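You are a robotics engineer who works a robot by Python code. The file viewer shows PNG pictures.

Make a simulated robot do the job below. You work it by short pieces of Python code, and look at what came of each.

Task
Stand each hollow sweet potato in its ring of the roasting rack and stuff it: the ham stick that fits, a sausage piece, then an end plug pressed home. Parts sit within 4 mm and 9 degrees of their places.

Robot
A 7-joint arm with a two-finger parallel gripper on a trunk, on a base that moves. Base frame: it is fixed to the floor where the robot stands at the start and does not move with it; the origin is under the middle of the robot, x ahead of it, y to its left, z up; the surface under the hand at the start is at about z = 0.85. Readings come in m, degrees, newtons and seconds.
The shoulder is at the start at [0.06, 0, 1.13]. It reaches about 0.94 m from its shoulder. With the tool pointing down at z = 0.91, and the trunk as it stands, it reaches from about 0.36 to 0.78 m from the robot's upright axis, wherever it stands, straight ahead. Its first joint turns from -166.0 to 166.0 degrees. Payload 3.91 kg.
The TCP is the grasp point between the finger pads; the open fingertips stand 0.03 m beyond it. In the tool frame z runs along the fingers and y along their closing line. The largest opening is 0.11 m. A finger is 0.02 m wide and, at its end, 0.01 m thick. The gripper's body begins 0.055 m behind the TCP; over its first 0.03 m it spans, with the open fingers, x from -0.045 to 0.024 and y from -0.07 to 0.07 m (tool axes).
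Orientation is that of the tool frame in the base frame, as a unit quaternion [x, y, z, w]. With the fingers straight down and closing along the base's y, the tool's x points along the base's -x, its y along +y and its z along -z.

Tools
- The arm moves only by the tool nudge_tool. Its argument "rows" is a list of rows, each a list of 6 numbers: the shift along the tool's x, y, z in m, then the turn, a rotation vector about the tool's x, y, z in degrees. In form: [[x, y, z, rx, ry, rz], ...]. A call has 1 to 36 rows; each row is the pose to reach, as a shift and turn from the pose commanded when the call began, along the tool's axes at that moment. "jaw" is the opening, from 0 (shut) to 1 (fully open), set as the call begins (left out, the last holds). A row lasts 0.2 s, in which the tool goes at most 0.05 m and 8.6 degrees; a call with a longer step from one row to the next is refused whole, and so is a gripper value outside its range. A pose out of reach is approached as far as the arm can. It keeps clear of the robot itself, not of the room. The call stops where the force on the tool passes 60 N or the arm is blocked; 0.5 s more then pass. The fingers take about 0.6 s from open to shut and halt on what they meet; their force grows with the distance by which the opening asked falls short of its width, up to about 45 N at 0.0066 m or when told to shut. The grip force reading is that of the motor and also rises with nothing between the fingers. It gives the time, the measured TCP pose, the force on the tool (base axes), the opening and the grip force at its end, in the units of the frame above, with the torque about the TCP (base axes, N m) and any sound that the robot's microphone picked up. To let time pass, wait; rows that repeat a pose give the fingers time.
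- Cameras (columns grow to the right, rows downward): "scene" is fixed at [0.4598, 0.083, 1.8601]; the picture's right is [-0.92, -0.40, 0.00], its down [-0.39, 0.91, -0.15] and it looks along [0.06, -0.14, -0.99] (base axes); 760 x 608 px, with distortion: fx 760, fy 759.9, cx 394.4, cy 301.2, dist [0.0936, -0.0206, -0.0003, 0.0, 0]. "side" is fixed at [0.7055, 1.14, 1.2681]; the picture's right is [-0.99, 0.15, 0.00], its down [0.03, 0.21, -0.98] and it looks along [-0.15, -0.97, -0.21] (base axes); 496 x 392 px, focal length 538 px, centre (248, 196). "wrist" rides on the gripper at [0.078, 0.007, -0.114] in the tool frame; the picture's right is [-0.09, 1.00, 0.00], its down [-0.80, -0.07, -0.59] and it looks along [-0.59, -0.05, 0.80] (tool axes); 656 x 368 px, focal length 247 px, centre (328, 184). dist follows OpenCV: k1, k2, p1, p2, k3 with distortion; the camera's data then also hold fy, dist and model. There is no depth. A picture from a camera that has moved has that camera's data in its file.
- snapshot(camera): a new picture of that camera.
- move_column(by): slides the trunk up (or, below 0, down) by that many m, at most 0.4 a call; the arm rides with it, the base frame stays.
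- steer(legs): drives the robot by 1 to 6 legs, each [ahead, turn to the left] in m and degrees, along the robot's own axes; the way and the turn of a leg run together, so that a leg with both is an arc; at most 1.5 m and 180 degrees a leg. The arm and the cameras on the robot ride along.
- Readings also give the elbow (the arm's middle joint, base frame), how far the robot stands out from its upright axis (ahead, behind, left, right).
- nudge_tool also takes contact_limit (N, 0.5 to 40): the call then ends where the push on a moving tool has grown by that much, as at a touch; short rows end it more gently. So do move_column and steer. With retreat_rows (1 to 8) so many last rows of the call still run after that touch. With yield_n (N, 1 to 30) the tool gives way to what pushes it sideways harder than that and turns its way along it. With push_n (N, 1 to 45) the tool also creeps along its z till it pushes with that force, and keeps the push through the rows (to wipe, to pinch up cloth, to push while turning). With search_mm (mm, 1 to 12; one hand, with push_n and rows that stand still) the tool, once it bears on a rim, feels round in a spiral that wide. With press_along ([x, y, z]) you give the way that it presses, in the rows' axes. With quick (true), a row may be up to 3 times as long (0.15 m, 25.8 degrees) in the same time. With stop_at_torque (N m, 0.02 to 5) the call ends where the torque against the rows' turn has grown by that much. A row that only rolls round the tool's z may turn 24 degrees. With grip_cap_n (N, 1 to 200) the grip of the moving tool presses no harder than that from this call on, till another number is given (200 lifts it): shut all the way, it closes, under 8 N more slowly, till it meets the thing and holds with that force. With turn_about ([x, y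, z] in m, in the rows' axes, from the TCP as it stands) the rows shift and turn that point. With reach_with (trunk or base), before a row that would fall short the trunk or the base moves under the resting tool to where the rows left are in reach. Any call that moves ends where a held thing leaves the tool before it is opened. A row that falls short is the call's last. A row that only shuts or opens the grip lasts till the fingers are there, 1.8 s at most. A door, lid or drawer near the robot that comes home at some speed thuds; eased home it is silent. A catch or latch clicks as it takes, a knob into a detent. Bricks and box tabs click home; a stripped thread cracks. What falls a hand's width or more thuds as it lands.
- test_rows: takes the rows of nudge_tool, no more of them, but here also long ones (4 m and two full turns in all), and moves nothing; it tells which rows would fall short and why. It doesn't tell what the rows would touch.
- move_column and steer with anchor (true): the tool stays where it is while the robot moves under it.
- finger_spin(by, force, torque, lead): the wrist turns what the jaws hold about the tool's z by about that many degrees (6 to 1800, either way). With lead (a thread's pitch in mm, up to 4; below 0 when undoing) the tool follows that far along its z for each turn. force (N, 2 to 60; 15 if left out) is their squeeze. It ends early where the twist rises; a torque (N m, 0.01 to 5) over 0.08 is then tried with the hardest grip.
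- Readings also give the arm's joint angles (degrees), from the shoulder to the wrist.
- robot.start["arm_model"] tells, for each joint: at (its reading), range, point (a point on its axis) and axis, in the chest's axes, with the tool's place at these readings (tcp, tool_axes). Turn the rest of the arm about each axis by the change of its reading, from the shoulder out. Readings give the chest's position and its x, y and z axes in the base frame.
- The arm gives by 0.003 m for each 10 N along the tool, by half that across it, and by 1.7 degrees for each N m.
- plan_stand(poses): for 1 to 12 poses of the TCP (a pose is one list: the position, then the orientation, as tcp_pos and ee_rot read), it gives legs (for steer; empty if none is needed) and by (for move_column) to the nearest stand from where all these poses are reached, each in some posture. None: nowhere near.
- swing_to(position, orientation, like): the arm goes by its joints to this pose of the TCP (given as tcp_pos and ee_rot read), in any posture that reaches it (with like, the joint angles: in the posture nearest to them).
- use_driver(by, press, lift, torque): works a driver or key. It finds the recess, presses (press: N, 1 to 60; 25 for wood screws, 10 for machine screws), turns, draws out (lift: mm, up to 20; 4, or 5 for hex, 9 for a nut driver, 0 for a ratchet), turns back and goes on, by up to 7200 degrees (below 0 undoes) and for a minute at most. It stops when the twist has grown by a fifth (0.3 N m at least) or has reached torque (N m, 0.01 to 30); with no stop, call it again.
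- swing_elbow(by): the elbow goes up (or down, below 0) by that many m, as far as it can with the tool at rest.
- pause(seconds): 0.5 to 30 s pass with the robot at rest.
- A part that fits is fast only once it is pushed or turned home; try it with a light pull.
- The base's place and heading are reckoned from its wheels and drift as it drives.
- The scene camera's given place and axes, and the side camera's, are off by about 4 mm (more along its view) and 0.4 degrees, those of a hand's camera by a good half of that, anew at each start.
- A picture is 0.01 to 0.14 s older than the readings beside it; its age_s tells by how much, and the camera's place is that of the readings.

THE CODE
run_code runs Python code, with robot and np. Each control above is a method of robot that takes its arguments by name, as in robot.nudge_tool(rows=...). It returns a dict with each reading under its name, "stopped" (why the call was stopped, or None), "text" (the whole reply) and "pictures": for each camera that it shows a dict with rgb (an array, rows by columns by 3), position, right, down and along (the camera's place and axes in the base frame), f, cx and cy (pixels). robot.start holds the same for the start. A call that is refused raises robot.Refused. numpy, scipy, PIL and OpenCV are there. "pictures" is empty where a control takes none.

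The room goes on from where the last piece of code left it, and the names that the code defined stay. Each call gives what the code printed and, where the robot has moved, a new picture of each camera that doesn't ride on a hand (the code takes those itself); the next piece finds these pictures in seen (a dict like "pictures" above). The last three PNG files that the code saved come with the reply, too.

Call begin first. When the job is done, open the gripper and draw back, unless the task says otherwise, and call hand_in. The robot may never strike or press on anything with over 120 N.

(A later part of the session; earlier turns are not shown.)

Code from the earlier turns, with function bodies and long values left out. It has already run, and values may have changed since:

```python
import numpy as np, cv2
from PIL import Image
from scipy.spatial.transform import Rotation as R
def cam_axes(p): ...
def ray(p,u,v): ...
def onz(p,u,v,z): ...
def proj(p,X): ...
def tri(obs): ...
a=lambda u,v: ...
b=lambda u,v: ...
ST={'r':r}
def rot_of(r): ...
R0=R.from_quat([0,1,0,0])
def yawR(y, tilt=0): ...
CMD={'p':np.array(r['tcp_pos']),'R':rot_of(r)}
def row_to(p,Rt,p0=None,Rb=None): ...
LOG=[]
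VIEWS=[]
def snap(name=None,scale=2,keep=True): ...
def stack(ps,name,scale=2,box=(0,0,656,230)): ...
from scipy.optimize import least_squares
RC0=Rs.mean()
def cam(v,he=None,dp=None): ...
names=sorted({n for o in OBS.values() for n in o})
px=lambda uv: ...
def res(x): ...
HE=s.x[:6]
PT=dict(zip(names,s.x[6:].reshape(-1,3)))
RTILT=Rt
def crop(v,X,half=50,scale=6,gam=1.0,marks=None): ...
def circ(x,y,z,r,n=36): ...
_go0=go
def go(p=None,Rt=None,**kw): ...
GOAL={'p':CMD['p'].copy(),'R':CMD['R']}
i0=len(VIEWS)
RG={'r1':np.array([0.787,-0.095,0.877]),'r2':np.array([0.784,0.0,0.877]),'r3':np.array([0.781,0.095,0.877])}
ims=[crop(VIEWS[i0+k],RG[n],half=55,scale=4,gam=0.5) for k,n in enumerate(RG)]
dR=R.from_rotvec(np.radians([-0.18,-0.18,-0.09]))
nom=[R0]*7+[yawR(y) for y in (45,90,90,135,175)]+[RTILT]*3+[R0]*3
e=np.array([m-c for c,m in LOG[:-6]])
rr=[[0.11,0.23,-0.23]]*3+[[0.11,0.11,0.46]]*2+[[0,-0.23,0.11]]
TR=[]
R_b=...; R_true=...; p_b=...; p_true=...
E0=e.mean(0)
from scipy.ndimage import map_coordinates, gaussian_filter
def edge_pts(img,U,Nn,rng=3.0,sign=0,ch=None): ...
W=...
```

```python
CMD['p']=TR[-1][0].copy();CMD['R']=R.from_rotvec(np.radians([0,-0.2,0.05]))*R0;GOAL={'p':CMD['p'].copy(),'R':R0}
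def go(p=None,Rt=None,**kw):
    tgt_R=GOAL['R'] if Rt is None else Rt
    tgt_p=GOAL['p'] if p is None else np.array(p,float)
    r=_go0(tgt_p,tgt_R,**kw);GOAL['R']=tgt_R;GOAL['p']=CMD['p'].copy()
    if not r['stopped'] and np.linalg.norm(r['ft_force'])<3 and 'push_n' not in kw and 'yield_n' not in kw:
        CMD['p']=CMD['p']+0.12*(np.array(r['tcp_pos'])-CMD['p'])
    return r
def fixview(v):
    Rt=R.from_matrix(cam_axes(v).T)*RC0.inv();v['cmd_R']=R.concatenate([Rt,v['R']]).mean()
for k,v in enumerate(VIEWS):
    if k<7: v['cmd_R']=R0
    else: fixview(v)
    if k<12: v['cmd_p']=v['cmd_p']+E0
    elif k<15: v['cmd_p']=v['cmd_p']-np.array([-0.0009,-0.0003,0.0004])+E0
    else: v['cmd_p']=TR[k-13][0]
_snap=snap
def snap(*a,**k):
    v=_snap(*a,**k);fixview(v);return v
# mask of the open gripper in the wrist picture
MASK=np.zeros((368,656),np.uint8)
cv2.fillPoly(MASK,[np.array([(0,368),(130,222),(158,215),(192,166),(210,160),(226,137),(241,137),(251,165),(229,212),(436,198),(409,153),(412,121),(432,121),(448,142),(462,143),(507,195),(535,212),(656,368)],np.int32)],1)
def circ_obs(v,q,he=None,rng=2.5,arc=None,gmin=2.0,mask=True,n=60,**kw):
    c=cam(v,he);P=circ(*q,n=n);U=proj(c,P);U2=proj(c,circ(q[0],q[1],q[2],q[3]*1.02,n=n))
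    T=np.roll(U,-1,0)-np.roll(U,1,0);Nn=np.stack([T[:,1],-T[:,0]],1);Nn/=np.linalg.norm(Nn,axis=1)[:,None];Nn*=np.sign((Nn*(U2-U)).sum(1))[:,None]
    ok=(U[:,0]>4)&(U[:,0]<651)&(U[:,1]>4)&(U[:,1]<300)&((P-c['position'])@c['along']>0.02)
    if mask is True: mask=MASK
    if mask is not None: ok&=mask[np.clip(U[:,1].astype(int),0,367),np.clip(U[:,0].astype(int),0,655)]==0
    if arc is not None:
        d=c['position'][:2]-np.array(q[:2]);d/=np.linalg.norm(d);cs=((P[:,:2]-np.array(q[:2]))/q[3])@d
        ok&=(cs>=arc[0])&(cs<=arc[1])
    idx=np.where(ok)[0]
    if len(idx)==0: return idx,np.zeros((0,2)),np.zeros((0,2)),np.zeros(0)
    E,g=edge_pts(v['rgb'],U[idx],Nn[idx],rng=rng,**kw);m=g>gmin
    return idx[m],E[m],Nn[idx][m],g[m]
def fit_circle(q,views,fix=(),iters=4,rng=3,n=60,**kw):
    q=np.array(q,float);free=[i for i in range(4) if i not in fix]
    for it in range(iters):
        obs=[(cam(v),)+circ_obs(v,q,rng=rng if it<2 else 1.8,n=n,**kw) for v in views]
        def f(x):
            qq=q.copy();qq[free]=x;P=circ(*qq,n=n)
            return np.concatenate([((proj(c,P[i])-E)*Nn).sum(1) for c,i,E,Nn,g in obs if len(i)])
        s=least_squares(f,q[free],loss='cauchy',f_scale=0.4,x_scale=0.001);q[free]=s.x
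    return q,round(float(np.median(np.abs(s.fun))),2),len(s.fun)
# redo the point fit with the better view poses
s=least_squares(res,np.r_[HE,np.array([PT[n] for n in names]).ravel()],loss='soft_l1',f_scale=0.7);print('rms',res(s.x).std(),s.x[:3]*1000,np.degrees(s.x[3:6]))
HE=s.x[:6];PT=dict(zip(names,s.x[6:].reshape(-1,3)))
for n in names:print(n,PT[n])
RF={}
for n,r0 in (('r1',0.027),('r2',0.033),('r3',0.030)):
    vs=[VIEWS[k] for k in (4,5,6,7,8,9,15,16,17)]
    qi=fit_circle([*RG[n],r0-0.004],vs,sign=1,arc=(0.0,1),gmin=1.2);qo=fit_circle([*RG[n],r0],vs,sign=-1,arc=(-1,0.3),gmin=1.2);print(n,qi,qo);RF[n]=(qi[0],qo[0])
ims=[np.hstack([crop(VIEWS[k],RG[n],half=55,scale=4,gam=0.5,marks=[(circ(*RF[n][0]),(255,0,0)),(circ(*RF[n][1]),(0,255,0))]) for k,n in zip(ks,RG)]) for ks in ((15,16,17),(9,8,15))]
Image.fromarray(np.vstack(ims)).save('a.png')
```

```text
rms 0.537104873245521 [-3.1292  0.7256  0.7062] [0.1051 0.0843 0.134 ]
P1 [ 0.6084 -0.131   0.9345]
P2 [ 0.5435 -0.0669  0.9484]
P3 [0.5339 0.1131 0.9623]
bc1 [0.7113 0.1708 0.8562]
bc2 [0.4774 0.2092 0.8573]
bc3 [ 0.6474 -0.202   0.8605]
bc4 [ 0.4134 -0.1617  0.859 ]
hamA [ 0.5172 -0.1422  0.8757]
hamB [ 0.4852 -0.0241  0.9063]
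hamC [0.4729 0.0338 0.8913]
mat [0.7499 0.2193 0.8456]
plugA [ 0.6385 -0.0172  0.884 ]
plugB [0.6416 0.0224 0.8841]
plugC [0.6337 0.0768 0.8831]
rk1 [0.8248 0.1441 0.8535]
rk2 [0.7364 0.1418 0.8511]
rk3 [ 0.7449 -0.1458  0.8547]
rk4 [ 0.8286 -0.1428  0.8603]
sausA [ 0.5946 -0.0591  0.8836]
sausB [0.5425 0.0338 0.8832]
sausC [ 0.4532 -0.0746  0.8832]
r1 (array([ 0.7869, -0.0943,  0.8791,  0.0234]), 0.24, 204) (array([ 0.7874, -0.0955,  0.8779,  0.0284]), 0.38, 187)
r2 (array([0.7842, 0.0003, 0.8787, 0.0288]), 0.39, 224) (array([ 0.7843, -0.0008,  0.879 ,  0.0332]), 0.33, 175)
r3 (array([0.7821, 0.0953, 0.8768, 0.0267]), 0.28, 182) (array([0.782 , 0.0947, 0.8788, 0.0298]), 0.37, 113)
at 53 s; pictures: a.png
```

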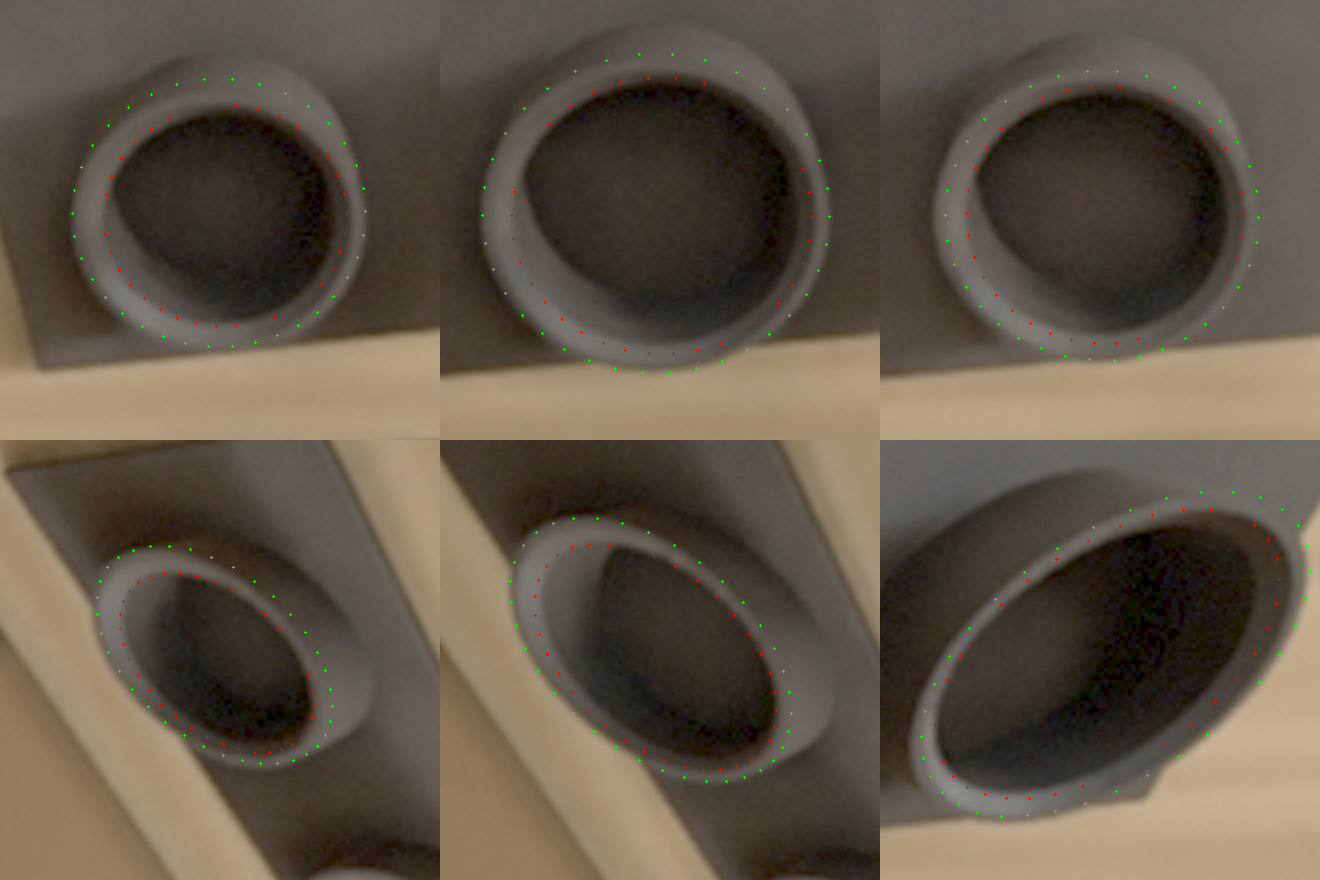

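```python
PF={}
for n,r0 in (('P1',0.0175),('P2',0.021),('P3',0.024)):
    vs=VIEWS[:15]
    qi=fit_circle([*PT[n],0.012],vs,sign=1,gmin=6);qo=fit_circle([*PT[n],r0],vs,ch=(0.4,0.2,-0.6),gmin=3,arc=(-1,-0.1)) ;qo=fit_circle([*PT[n],r0],vs,gmin=5,rng=2)
    print(n,qi,qo);PF[n]=(qi[0],qo[0])
ims=[np.hstack([crop(VIEWS[k],PT[n],half=45,scale=4,gam=0.8,marks=[(circ(*PF[n][0]),(255,0,0)),(circ(*PF[n][1]),(0,255,0))]) for k in ks]) for n,ks in (('P1',(2,7,9,14)),('P2',(2,9,11,13)),('P3',(1,3,8,12)))]
Image.fromarray(np.vstack(ims)).save('a.png')
v=VIEWS[16];c=cam(v)
tips=np.array([[x,y,0.03] for x in (-0.01,0.01) for y in (-0.065,-0.055,0.055,0.065)])
W=v['cmd_p']+v['cmd_R'].apply(tips)
ims=[crop(v,v['cmd_p']+v['cmd_R'].apply([0,y,0.025]),half=35,scale=9,gam=0.7,marks=[(W,(255,0,0))]) for y in (-0.06,0.06)]
Image.fromarray(np.hstack(ims)).save('b.png')
```

```text
Traceback (most recent call last):
  File "code13", line 5, in <module>
    qi=fit_circle([*PT[n],0.012],vs,sign=1,gmin=6);qo=fit_circle([*PT[n],r0],vs,ch=(0.4,0.2,-0.6),gmin=3,arc=(-1,-0.1)) ;qo=fit_circle([*PT[n],r0],vs,gmin=5,rng=2)
                                                      ~~~~~~~~~~^^^^^^^^^^^^^^^^^^^^^^^^^^^^^^^^^^^^^^^^^^^^^^^^^^^^^^^
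  File "code12", line 44, in fit_circle
    s=least_squares(f,q[free],loss='cauchy',f_scale=0.4,x_scale=0.001);q[free]=s.x
  File "code12", line 43, in f
    return np.concatenate([((proj(c,P[i])-E)*Nn).sum(1) for c,i,E,Nn,g in obs if len(i)])
           ~~~~~~~~~~~~~~^^^^^^^^^^^^^^^^^^^^^^^^^^^^^^^^^^^^^^^^^^^^^^^^^^^^^^^^^^^^^^^^
ValueError: need at least one array to concatenate
at 53 s; pictures: none, as the robot has not moved
```

```python
PF={}
for n,r0 in (('P1',0.0175),('P2',0.021),('P3',0.024)):
    vs=VIEWS[:15]
    qi=fit_circle([*PT[n],0.012],vs,sign=1,gmin=6);qo=fit_circle([*PT[n],r0],vs,gmin=5,rng=2)
    print(n,qi,qo);PF[n]=(qi[0],qo[0])
ims=[np.hstack([crop(VIEWS[k],PT[n],half=45,scale=4,gam=0.8,marks=[(circ(*PF[n][0]),(255,0,0)),(circ(*PF[n][1]),(0,255,0))]) for k in ks]) for n,ks in (('P1',(2,7,9,14)),('P2',(2,9,11,13)),('P3',(1,3,8,12)))]
Image.fromarray(np.vstack(ims)).save('a.png')
v=VIEWS[16];c=cam(v)
tips=np.array([[x,y,0.03] for x in (-0.01,0.01) for y in (-0.065,-0.055,0.055,0.065)])
W=v['cmd_p']+v['cmd_R'].apply(tips)
ims=[crop(v,v['cmd_p']+v['cmd_R'].apply([0,y,0.025]),half=35,scale=9,gam=0.7,marks=[(W,(255,0,0))]) for y in (-0.06,0.06)]
Image.fromarray(np.hstack(ims)).save('b.png')
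```

```text
P1 (array([ 0.6082, -0.1298,  0.9378,  0.0124]), 0.42, 345) (array([ 0.6085, -0.1297,  0.9375,  0.0172]), 0.34, 316)
P2 (array([ 0.5436, -0.0659,  0.9513,  0.0121]), 0.39, 462) (array([ 0.5437, -0.0671,  0.9509,  0.0196]), 0.34, 437)
P3 (array([0.5342, 0.1133, 0.9639, 0.0122]), 0.31, 437) (array([0.535 , 0.1122, 0.9641, 0.0224]), 0.34, 413)
at 53 s; pictures: a.png, b.png
```

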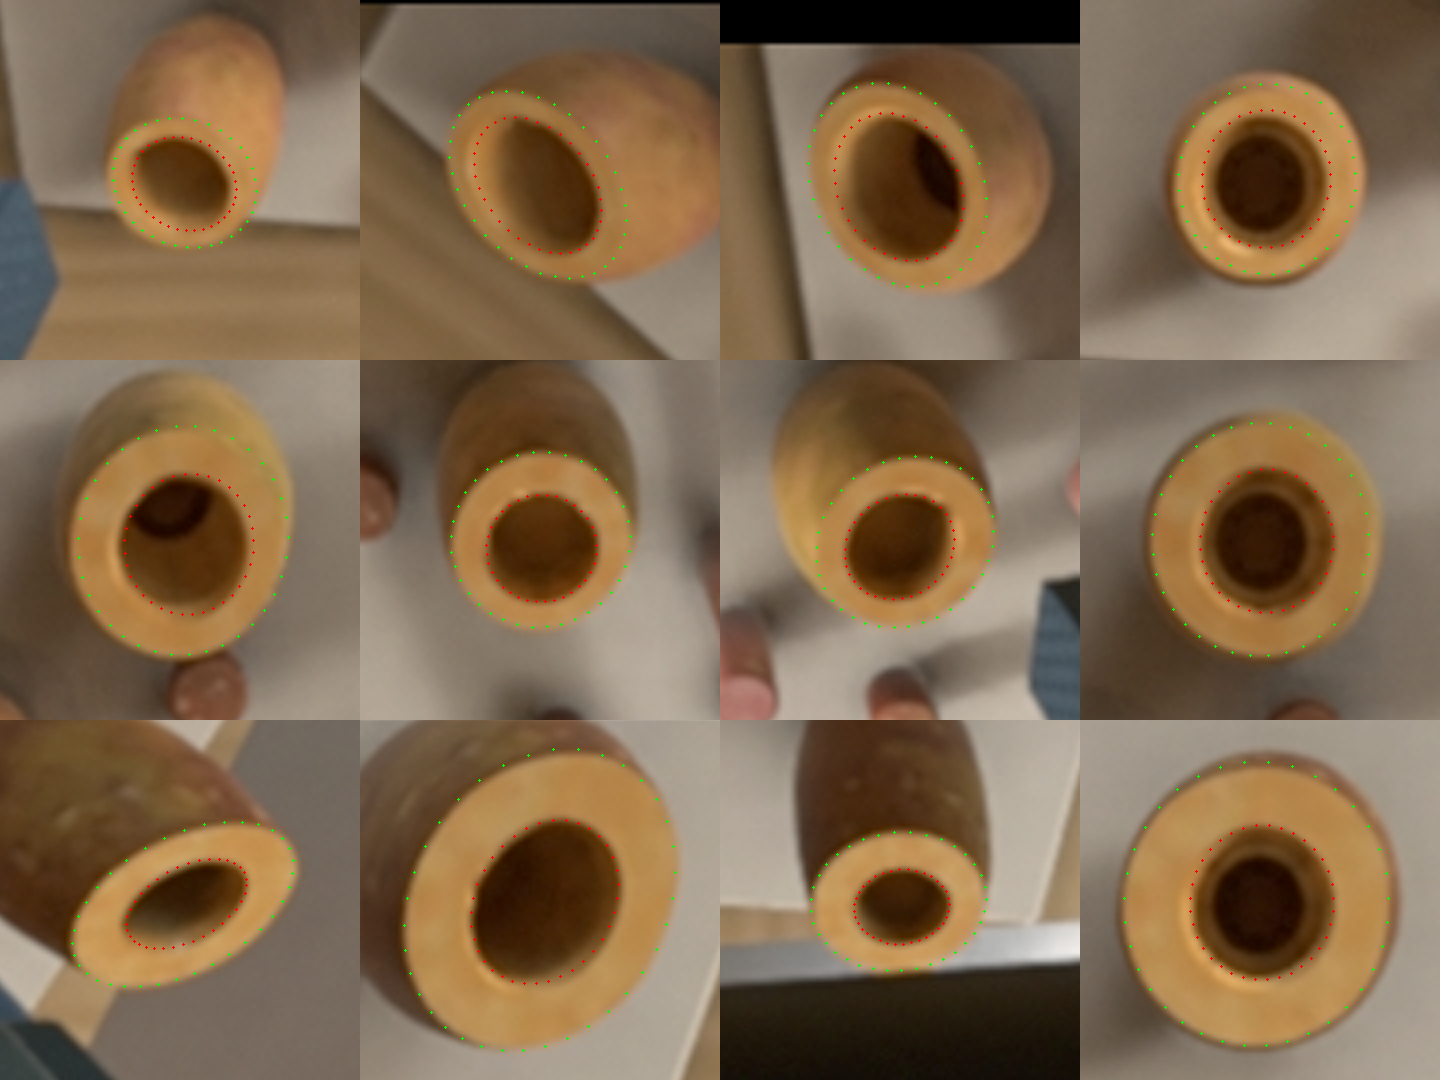

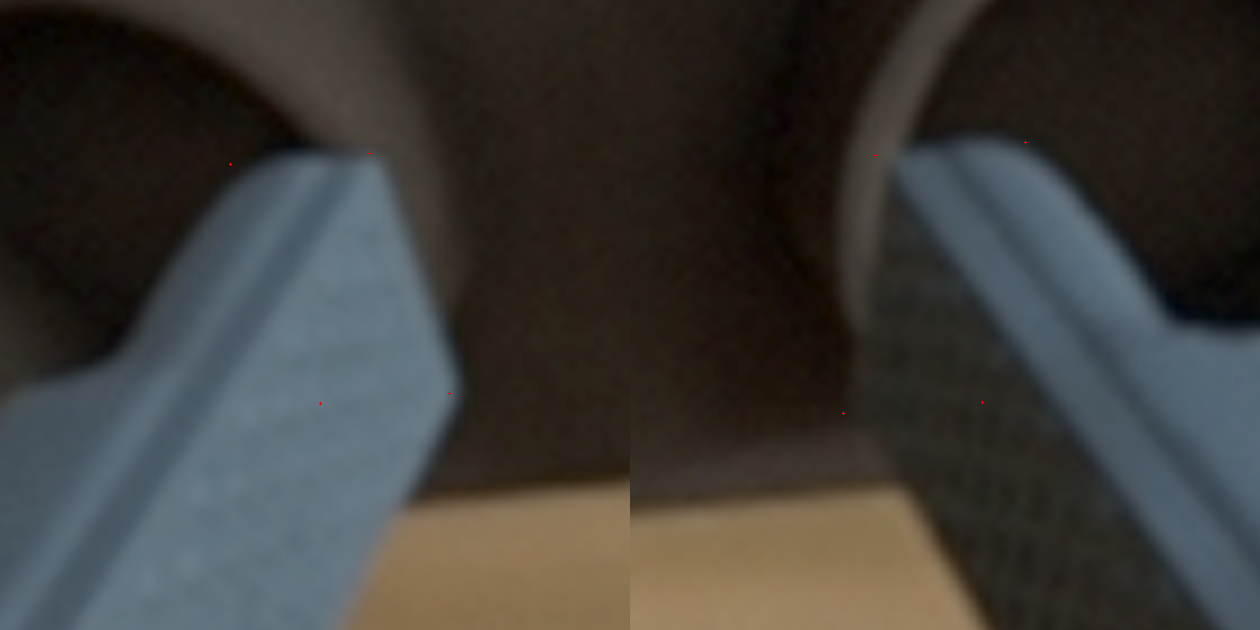

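```python
POT={'P1':np.array([0.6084,-0.130,0.9375]),'P2':np.array([0.5436,-0.0663,0.951]),'P3':np.array([0.5344,0.1130,0.964])}
RING={'P1':np.array([0.7872,-0.0953]),'P3':np.array([0.7843,-0.0005]),'P2':np.array([0.7819,0.0944])}
go([*POT['P1'][:2],1.03],R0,jaw=0.62)
go([*POT['P1'][:2],0.98]);v1=snap()
go([*POT['P1'][:2],0.920],v=0.06);v2=snap()
stack([v1,v2],'a.png',scale=3,box=(128,0,528,230))
```

```text
t 56.0 tcp [0.6076, -0.1295, 1.0292] err [-0.8  0.5 -0.8] rot [ 0.   -0.11  0.11] F [0.4, -0.2, 0.4] op 0.0686 g 0.0 {}
t 57.0 tcp [0.6098, -0.13, 0.9801] err [1.4 0.  0.1] rot [-0.11 -0.11  0.11] F [-0.2, 0.0, -0.4] op 0.0686 g 0.1 {}
t 59.0 tcp [0.6081, -0.1304, 0.9201] err [-0.3 -0.4  0.1] rot [-0.11 -0.11  0.11] F [-0.7, -0.1, -0.1] op 0.0686 g 0.1 {}
at 59 s; pictures: scene, side, a.png
```

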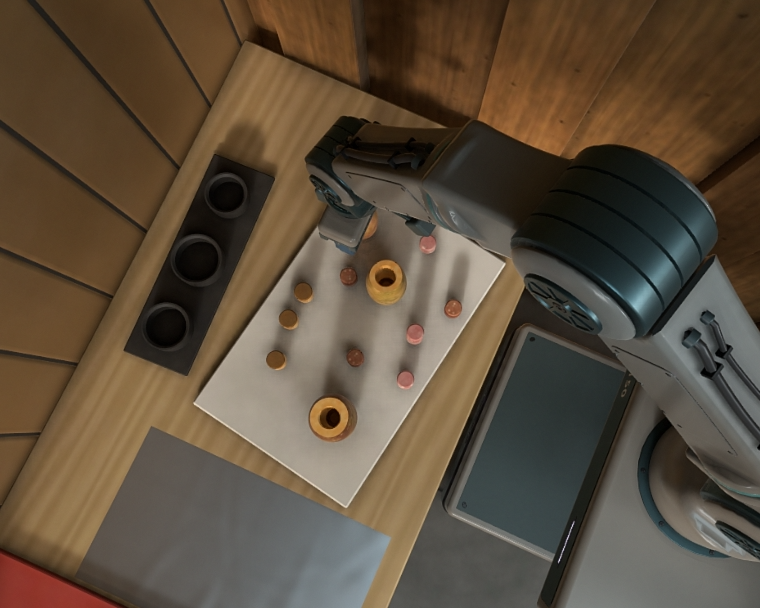

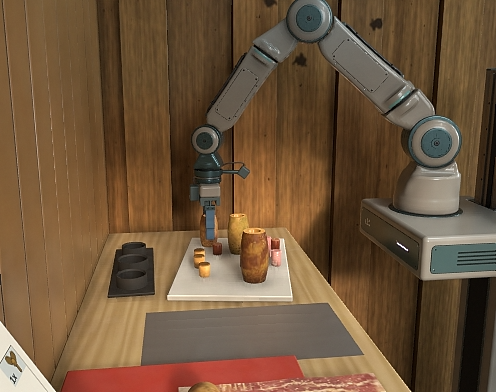

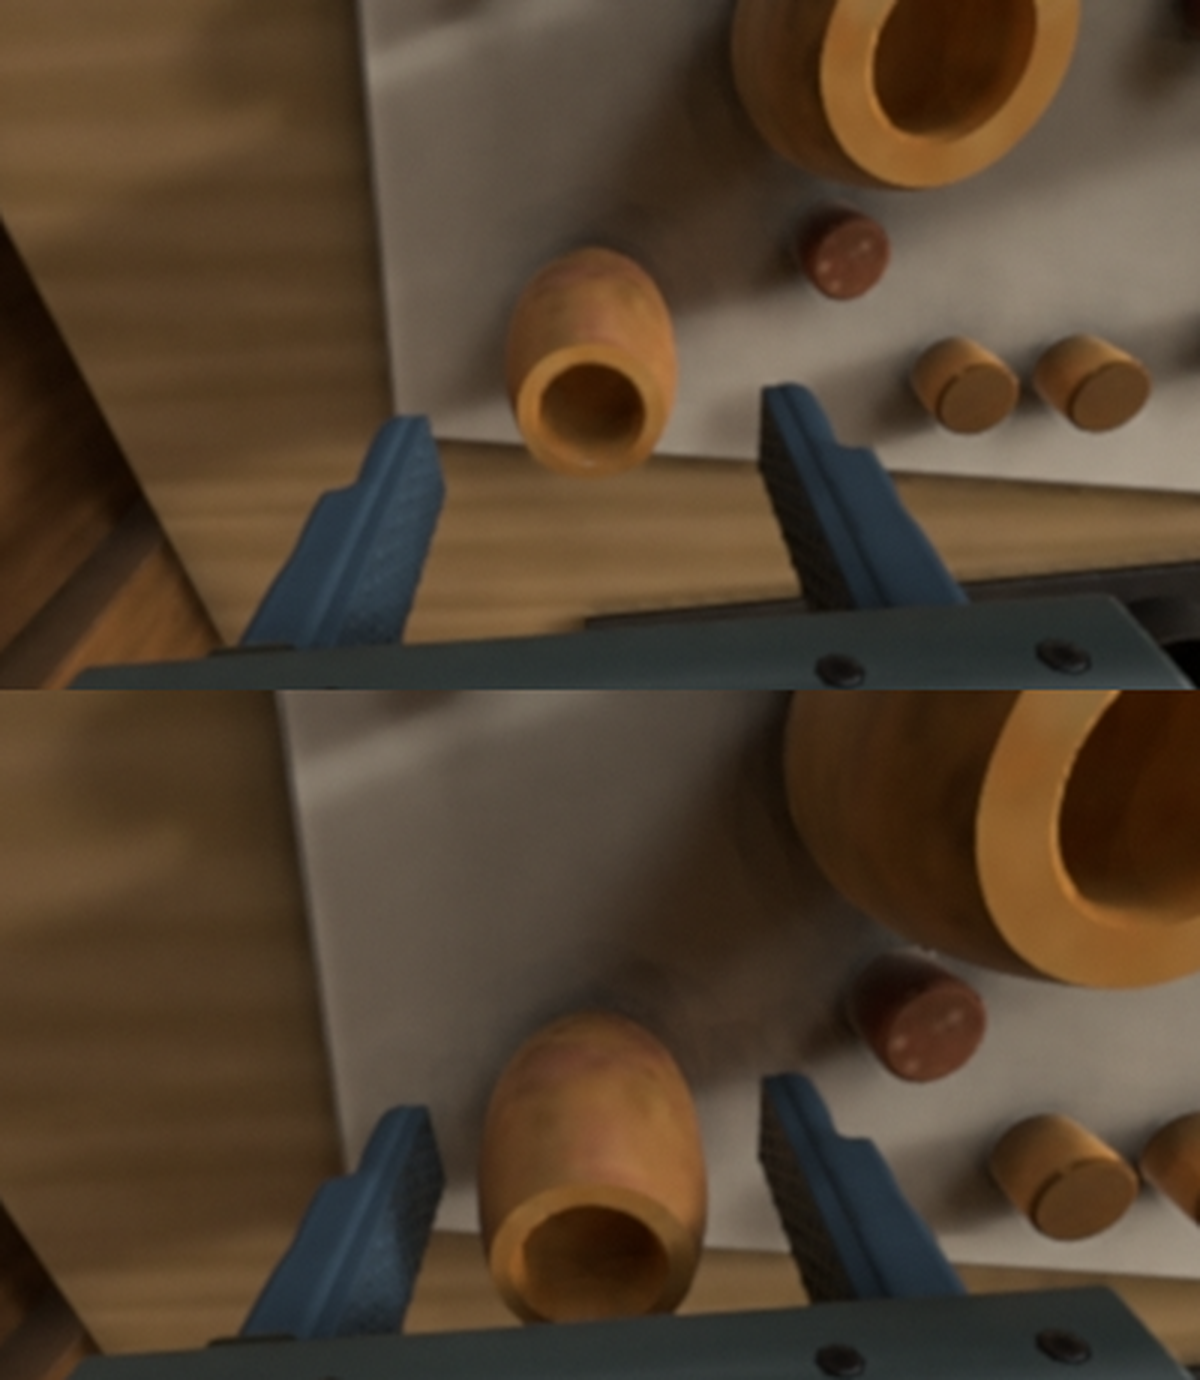

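```python
def grip(jaw,n=7,**kw):
    r=robot.nudge_tool(rows=[[0,0,0,0,0,0]]*n,jaw=float(jaw),**kw);ST['r']=r
    print('grip',r['stopped'],'op',r['opening'],'g',r['grip_force'],'F',r.get('mean force'),[l for l in r['text'].split('\n') if 'sound' in l or 'heard' in l or 'micro' in l]);return r
grip(0,8,grip_cap_n=20);v1=snap()
go([*POT['P1'][:2],0.93],v=0.03);go([*POT['P1'][:2],0.975],v=0.08,hold=3);print(ST['r'].get('mean force'));v2=snap()
go([*RING['P1'],0.975],v=0.1,hold=2);go([*RING['P1'],0.95],v=0.05,hold=2);v3=snap()
stack([v1,v2,v3],'a.png',scale=3,box=(128,50,528,230))
```

```text
grip None op 0.0438 g 18.0 F [0.04, -0.01, 0.14] []
t 62.9 tcp [0.6086, -0.1307, 0.9296] err [ 0.2 -0.7 -0.4] rot [-0.11 -0.11  0.23] F [-0.2, 0.7, -0.3] op 0.0438 g 17.5 {}
t 64.2 tcp [0.6076, -0.1306, 0.9752] err [-0.8 -0.6  0.2] rot [-0.11  0.    0.23] F [-0.5, 0.8, -0.4] op 0.0438 g 18.1 {}
[-0.14, 0.22, -0.56]
STOP/FORCE: stopped in row 7: the held thing left the tool; the commanded pose is now the measured one
t 66.0 tcp [0.6879, -0.1157, 0.9769] err [-99.3 -20.4   1.9] rot [ 0.11 -0.11  0.23] F [-0.1, 0.1, -0.1] op 0.0277 g 0.0 {}
t 69.3 tcp [0.7896, -0.094, 0.9487] err [ 2.4  1.3 -1.3] rot [0.11 0.11 0.11] F [0.0, 0.2, -0.3] op 0.0002 g 34.7 {}
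at 69 s; pictures: scene, side, a.png
```

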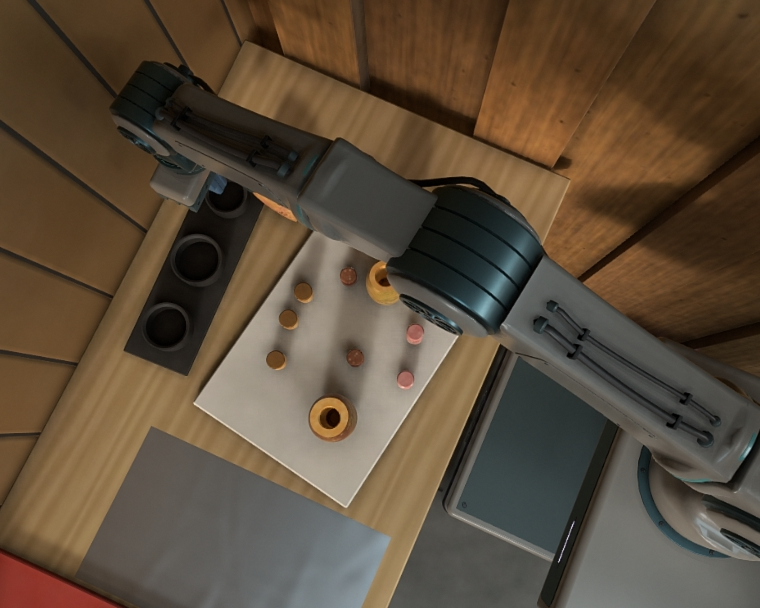

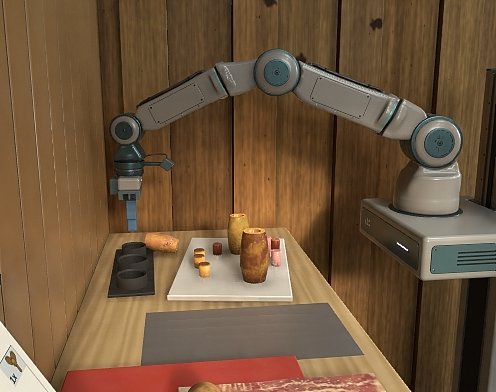

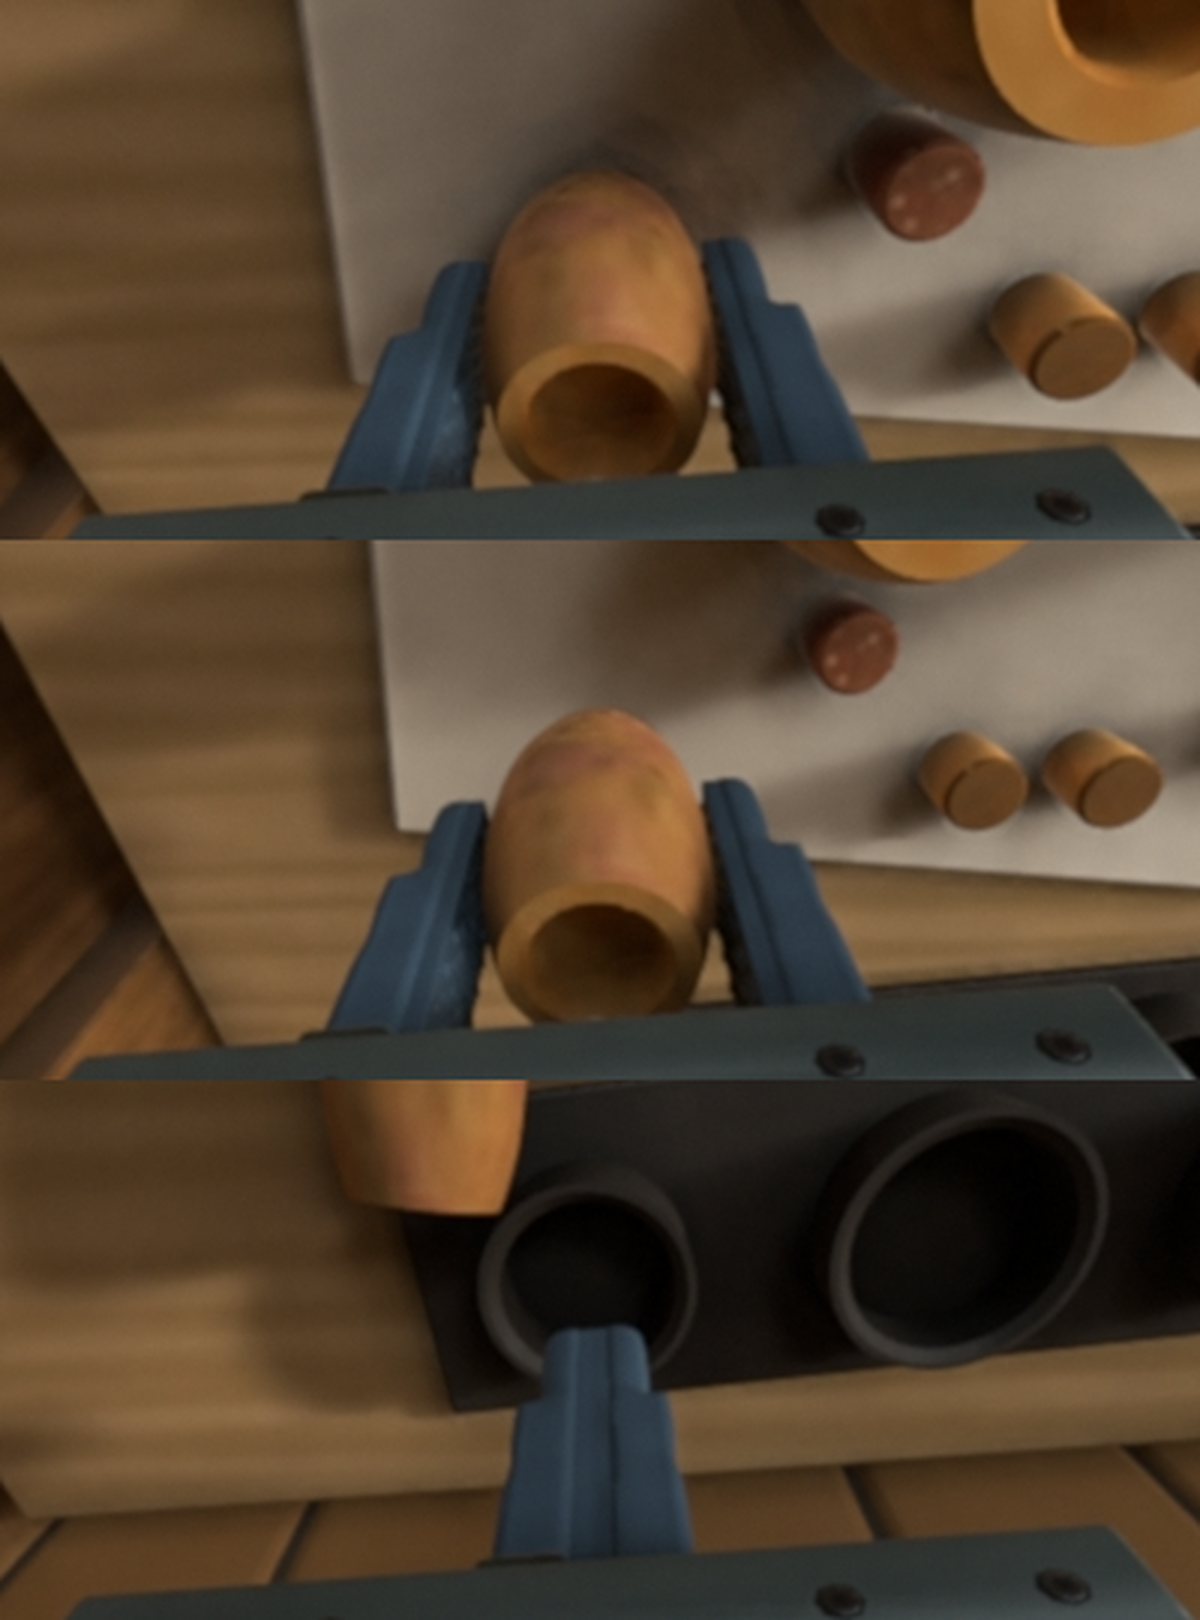

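```python
_go1=go
class Halt(Exception): pass
def go(p=None,Rt=None,ok=False,**kw):
    r=_go1(p,Rt,**kw)
    if r['stopped'] and not ok and 'contact_limit' not in kw and 'push_n' not in kw: print(r['text']);raise Halt(r['stopped'])
    return r
print(ST['r']['text'])
CMD['p']=CMD['p']+np.array([0.001,0.0005,-0.0005])
go([0.77,-0.095,1.02],R0);grip(1,4)
i0=len(VIEWS)
go([0.75,-0.115,1.0],hold=2);snap()
go([0.68,-0.115,1.0],hold=2);snap()
go([0.68,-0.03,1.02],hold=2);snap()
go([0.70,-0.10,1.02],yawR(-60),hold=2);snap()
go([0.66,0.10,1.10],R0,hold=2)
stack(VIEWS[i0:],'a.png')
```

```text
clock: 69.3
tcp_pos: [0.7896, -0.094, 0.9487]
ee_rot: [-0.001, 1.0, 0.001, -0.001]
ft_force: [0.0, 0.2, -0.3]
mean force: [-0.3, 0.23, -0.09]
moment: [-0.05, -0.02, 0.01]
opening: 0.0002
grip_force: 34.7
joint angles: [7.6, 61.5, -1.0, 55.3, 1.1, 63.2, -8.6]
elbow: [0.4648, -0.0464, 1.2779]
joints allow a turn about the tool's z of: [200.0, -180.0]
trunk travel left (down, up): [-0.575, 0.035]
robot x, y, heading: [0.0557, -0.0006, -0.1]
stands out: [0.782, 0.25, 0.258, 0.258]
chest position: [0.0537, -0.0004, 1.1303]
chest axes: [[1.0, -0.0002, -0.0002], [0.0002, 1.0, 0.0], [0.0002, 0.0, 1.0]]
t 71.1 tcp [0.7709, -0.0954, 1.0178] err [ 0.9 -0.4 -2.2] rot [0.11 0.11 0.11] F [1.0, 0.4, 0.3] op 0.0002 g 34.5 {}
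grip None op 0.1098 g 0.0 F [-0.22, -0.07, -0.09] []
t 73.6 tcp [0.7511, -0.114, 1.0008] err [1.1 1.  0.8] rot [0.11 0.11 0.23] F [0.4, -0.9, -0.3] op 0.1098 g 0.0 {}
t 74.9 tcp [0.6806, -0.1146, 1.0003] err [0.6 0.4 0.3] rot [0.11 0.11 0.11] F [0.5, -0.3, -0.1] op 0.1098 g 0.0 {}
t 76.8 tcp [0.6793, -0.0288, 1.0202] err [-0.7  1.2  0.2] rot [0.11 0.11 0.11] F [-0.4, 0.1, -0.2] op 0.1098 g 0.1 {}
t 79.7 tcp [0.6992, -0.1012, 1.0194] err [-0.8 -1.2 -0.6] rot [-0.1   0.06 -0.  ] F [0.2, 0.0, 0.8] op 0.1098 g 0.0 {}
t 82.7 tcp [0.6603, 0.0999, 1.1001] err [ 0.3 -0.1  0.1] rot [0.23 0.   0.11] F [1.0, -0.2, 0.0] op 0.1098 g 0.0 {}
at 83 s; pictures: scene, side, a.png
```

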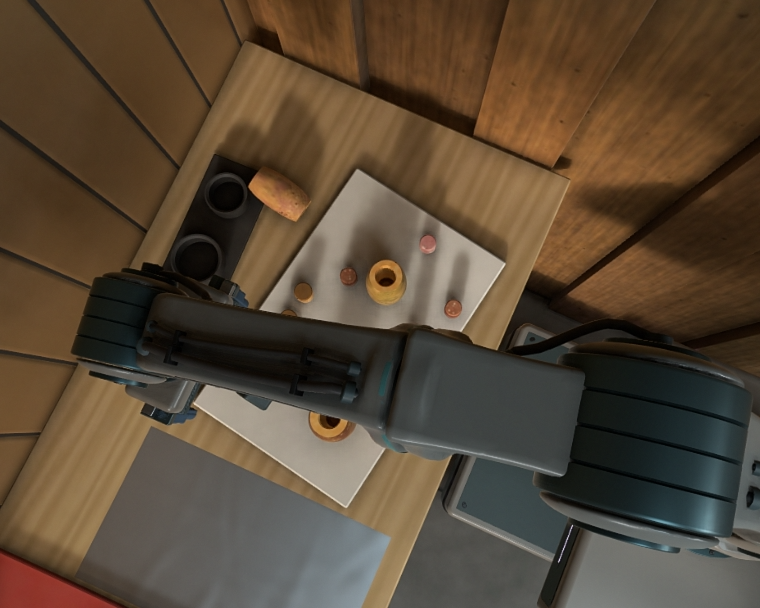

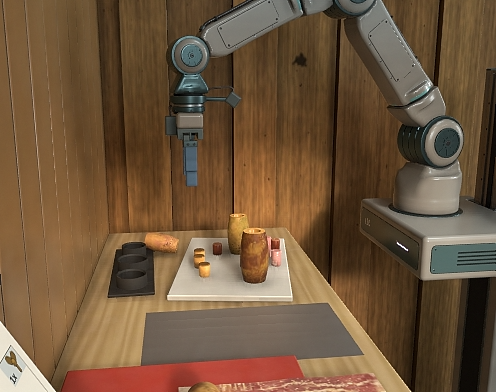

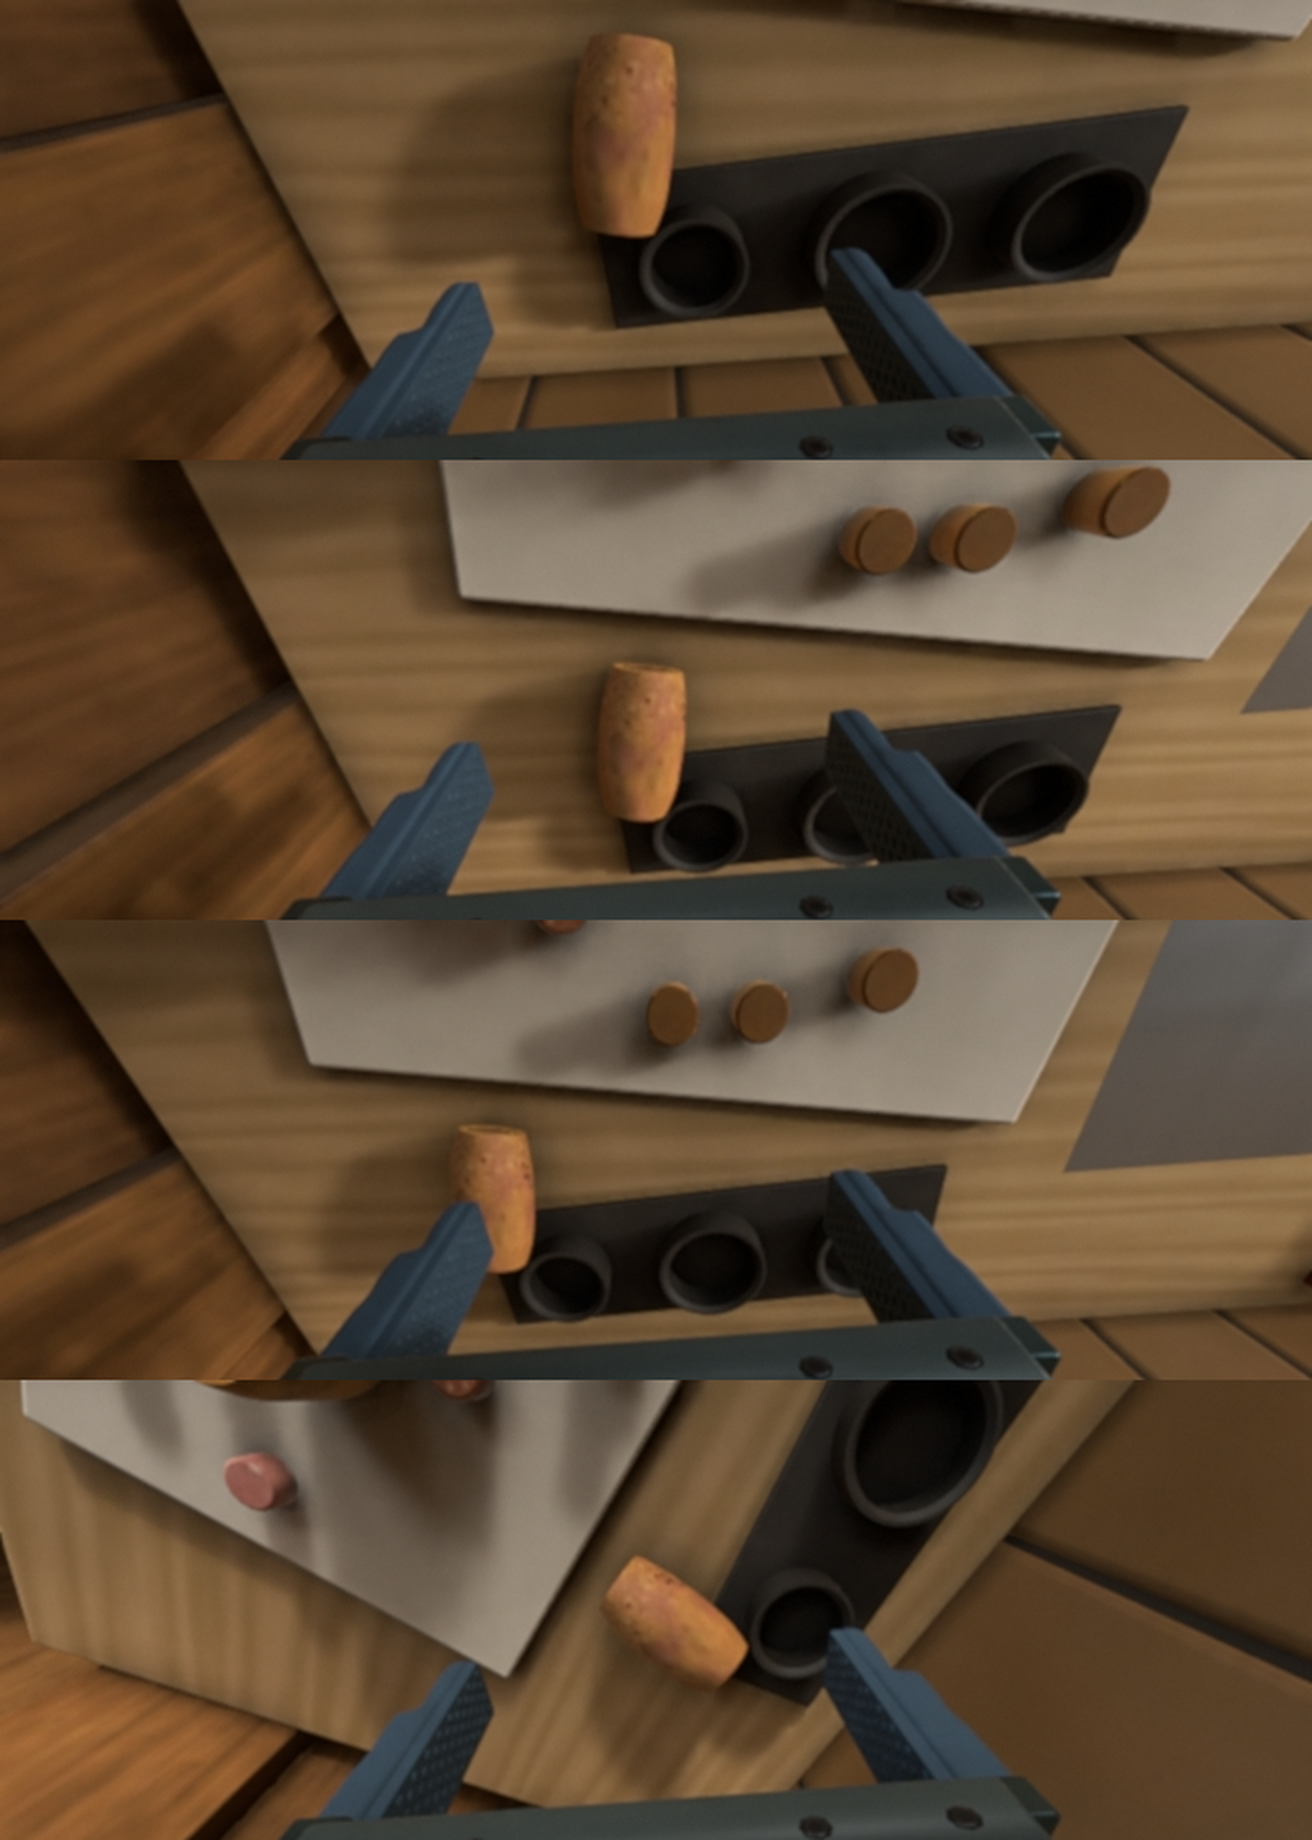

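```python
def barrel(H,re,rm,n=13):
    h=np.linspace(-1,1,n);return np.stack([h*H/2,re+(rm-re)*(1-h**2)],1)
def surf(c,ax,prof,n=48):
    ax=np.array(ax,float)/np.linalg.norm(ax);e1=np.cross(ax,[0.3,1,0.1]);e1/=np.linalg.norm(e1);e2=np.cross(ax,e1)
    t=np.linspace(0,2*np.pi,n,endpoint=False);ring=np.outer(np.cos(t),e1)+np.outer(np.sin(t),e2)
    return np.concatenate([np.array(c)+h*ax+r*ring for h,r in prof])
def hull_samples(U,step=2.0):
    h=cv2.convexHull(U.astype(np.float32))[:,0,:].astype(float);h=np.vstack([h,h[:1]]);s=np.r_[0,np.cumsum(np.linalg.norm(np.diff(h,axis=0),axis=1))]
    t=np.arange(0,s[-1],step);P=np.stack([np.interp(t,s,h[:,0]),np.interp(t,s,h[:,1])],1)
    T=np.roll(P,-1,0)-np.roll(P,1,0);N=np.stack([T[:,1],-T[:,0]],1);N/=np.linalg.norm(N,axis=1)[:,None];N*=np.sign((N*(P-P.mean(0))).sum(1))[:,None]
    return P,N
def fit_sil(model,x,views,rngs=(5,3,2,1.5),mask=MASK,gmin=3,prior=None,**kw):
    x=np.array(x,float)
    for rng in rngs:
        obs=[]
        for v in views:
            c=cam(v) if 'cmd_p' in v else v;P,N=hull_samples(proj(c,model(x)))
            Hh,Ww=v['rgb'].shape[:2];ok=(P[:,0]>4)&(P[:,0]<Ww-5)&(P[:,1]>4)&(P[:,1]<Hh-5)
            if mask is not None and 'cmd_p' in v: ok&=mask[np.clip(P[:,1].astype(int),0,367),np.clip(P[:,0].astype(int),0,655)]==0
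            if ok.sum()<3: continue
            E,g=edge_pts(v['rgb'],P[ok],N[ok],rng=rng,**kw);m=g>gmin;obs.append((c,E[m],N[ok][m]))
        def f(y):
            W=model(y);o=[(proj(c,W)@N.T).max(0)-(E*N).sum(1) for c,E,N in obs if len(E)]
            return np.concatenate(o+([prior(y)] if prior else []))
        s=least_squares(f,x,loss='cauchy',f_scale=0.5,x_scale='jac',diff_step=None);x=s.x
    return x,round(float(np.median(np.abs(s.fun))),2),len(s.fun)
def axis_of(az,el): return np.array([np.cos(el)*np.cos(az),np.cos(el)*np.sin(az),np.sin(el)])
LV=VIEWS[i0:i0+4]
A=tri([(cam(LV[0]),*px((630,42))),(cam(LV[1]),*px((648,212))),(cam(LV[3]),*px((622,200)))]);B=tri([(cam(LV[0]),*px((622,228))),(cam(LV[1]),*px((634,350))),(cam(LV[3]),*px((735,285)))]);print(A,B)
d=B[0]-A[0];x0=[*(A[0]+B[0])/2,np.arctan2(d[1],d[0]),0.15,0.078,0.0175,0.0225];x0[2]=0.873
mod=lambda x:surf(x[:3],axis_of(x[3],x[4]),barrel(*x[5:8]))
xl,e_,n_=fit_sil(mod,x0,LV,rngs=(7,5,3,2,1.5));print(xl,np.degrees(xl[3:5]),e_,n_)
ims=[]
for v in LV:
    im=crop(v,xl[:3],half=60,scale=3,gam=0.8);c=cam(v);u=proj(c,xl[:3])[0];o=np.round(u)-60
    for q in hull_samples(proj(c,mod(xl)),3)[0]: cv2.circle(im,tuple(np.round((q-o+.5)*3-.5).astype(int).tolist()),1,(0,255,0),-1)
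    ims.append(im)
Image.fromarray(np.hstack(ims)).save('a.png')
Image.fromarray(np.hstack([crop(v,xl[:3],half=45,scale=7,gam=0.8) for v in LV[1:3]])).save('b.png')
Image.fromarray(seen['side']['rgb'][215:275,110:200]).resize((1080,720),Image.LANCZOS).save('c.png')
c=cam(VIEWS[16]);print('wall',[onz(c,*px(q),0.847) for q in ((130,428),(580,405),(1200,370))])
```

```text
(array([ 0.6885, -0.1178,  0.863 ]), [0.0016, 0.0011, 0.0012]) (array([ 0.7654, -0.132 ,  0.8729]), [0.0022, 0.002, 0.0015])
[ 0.7235 -0.1253  0.873  -0.1791  0.1784  0.0763  0.0178  0.0227] [-10.263  10.223] 0.23 372
wall [array([ 0.8668, -0.3028,  0.847 ]), array([ 0.8716, -0.0478,  0.847 ]), array([0.8755, 0.2776, 0.847 ])]
at 83 s; pictures: a.png, b.png, c.png
```

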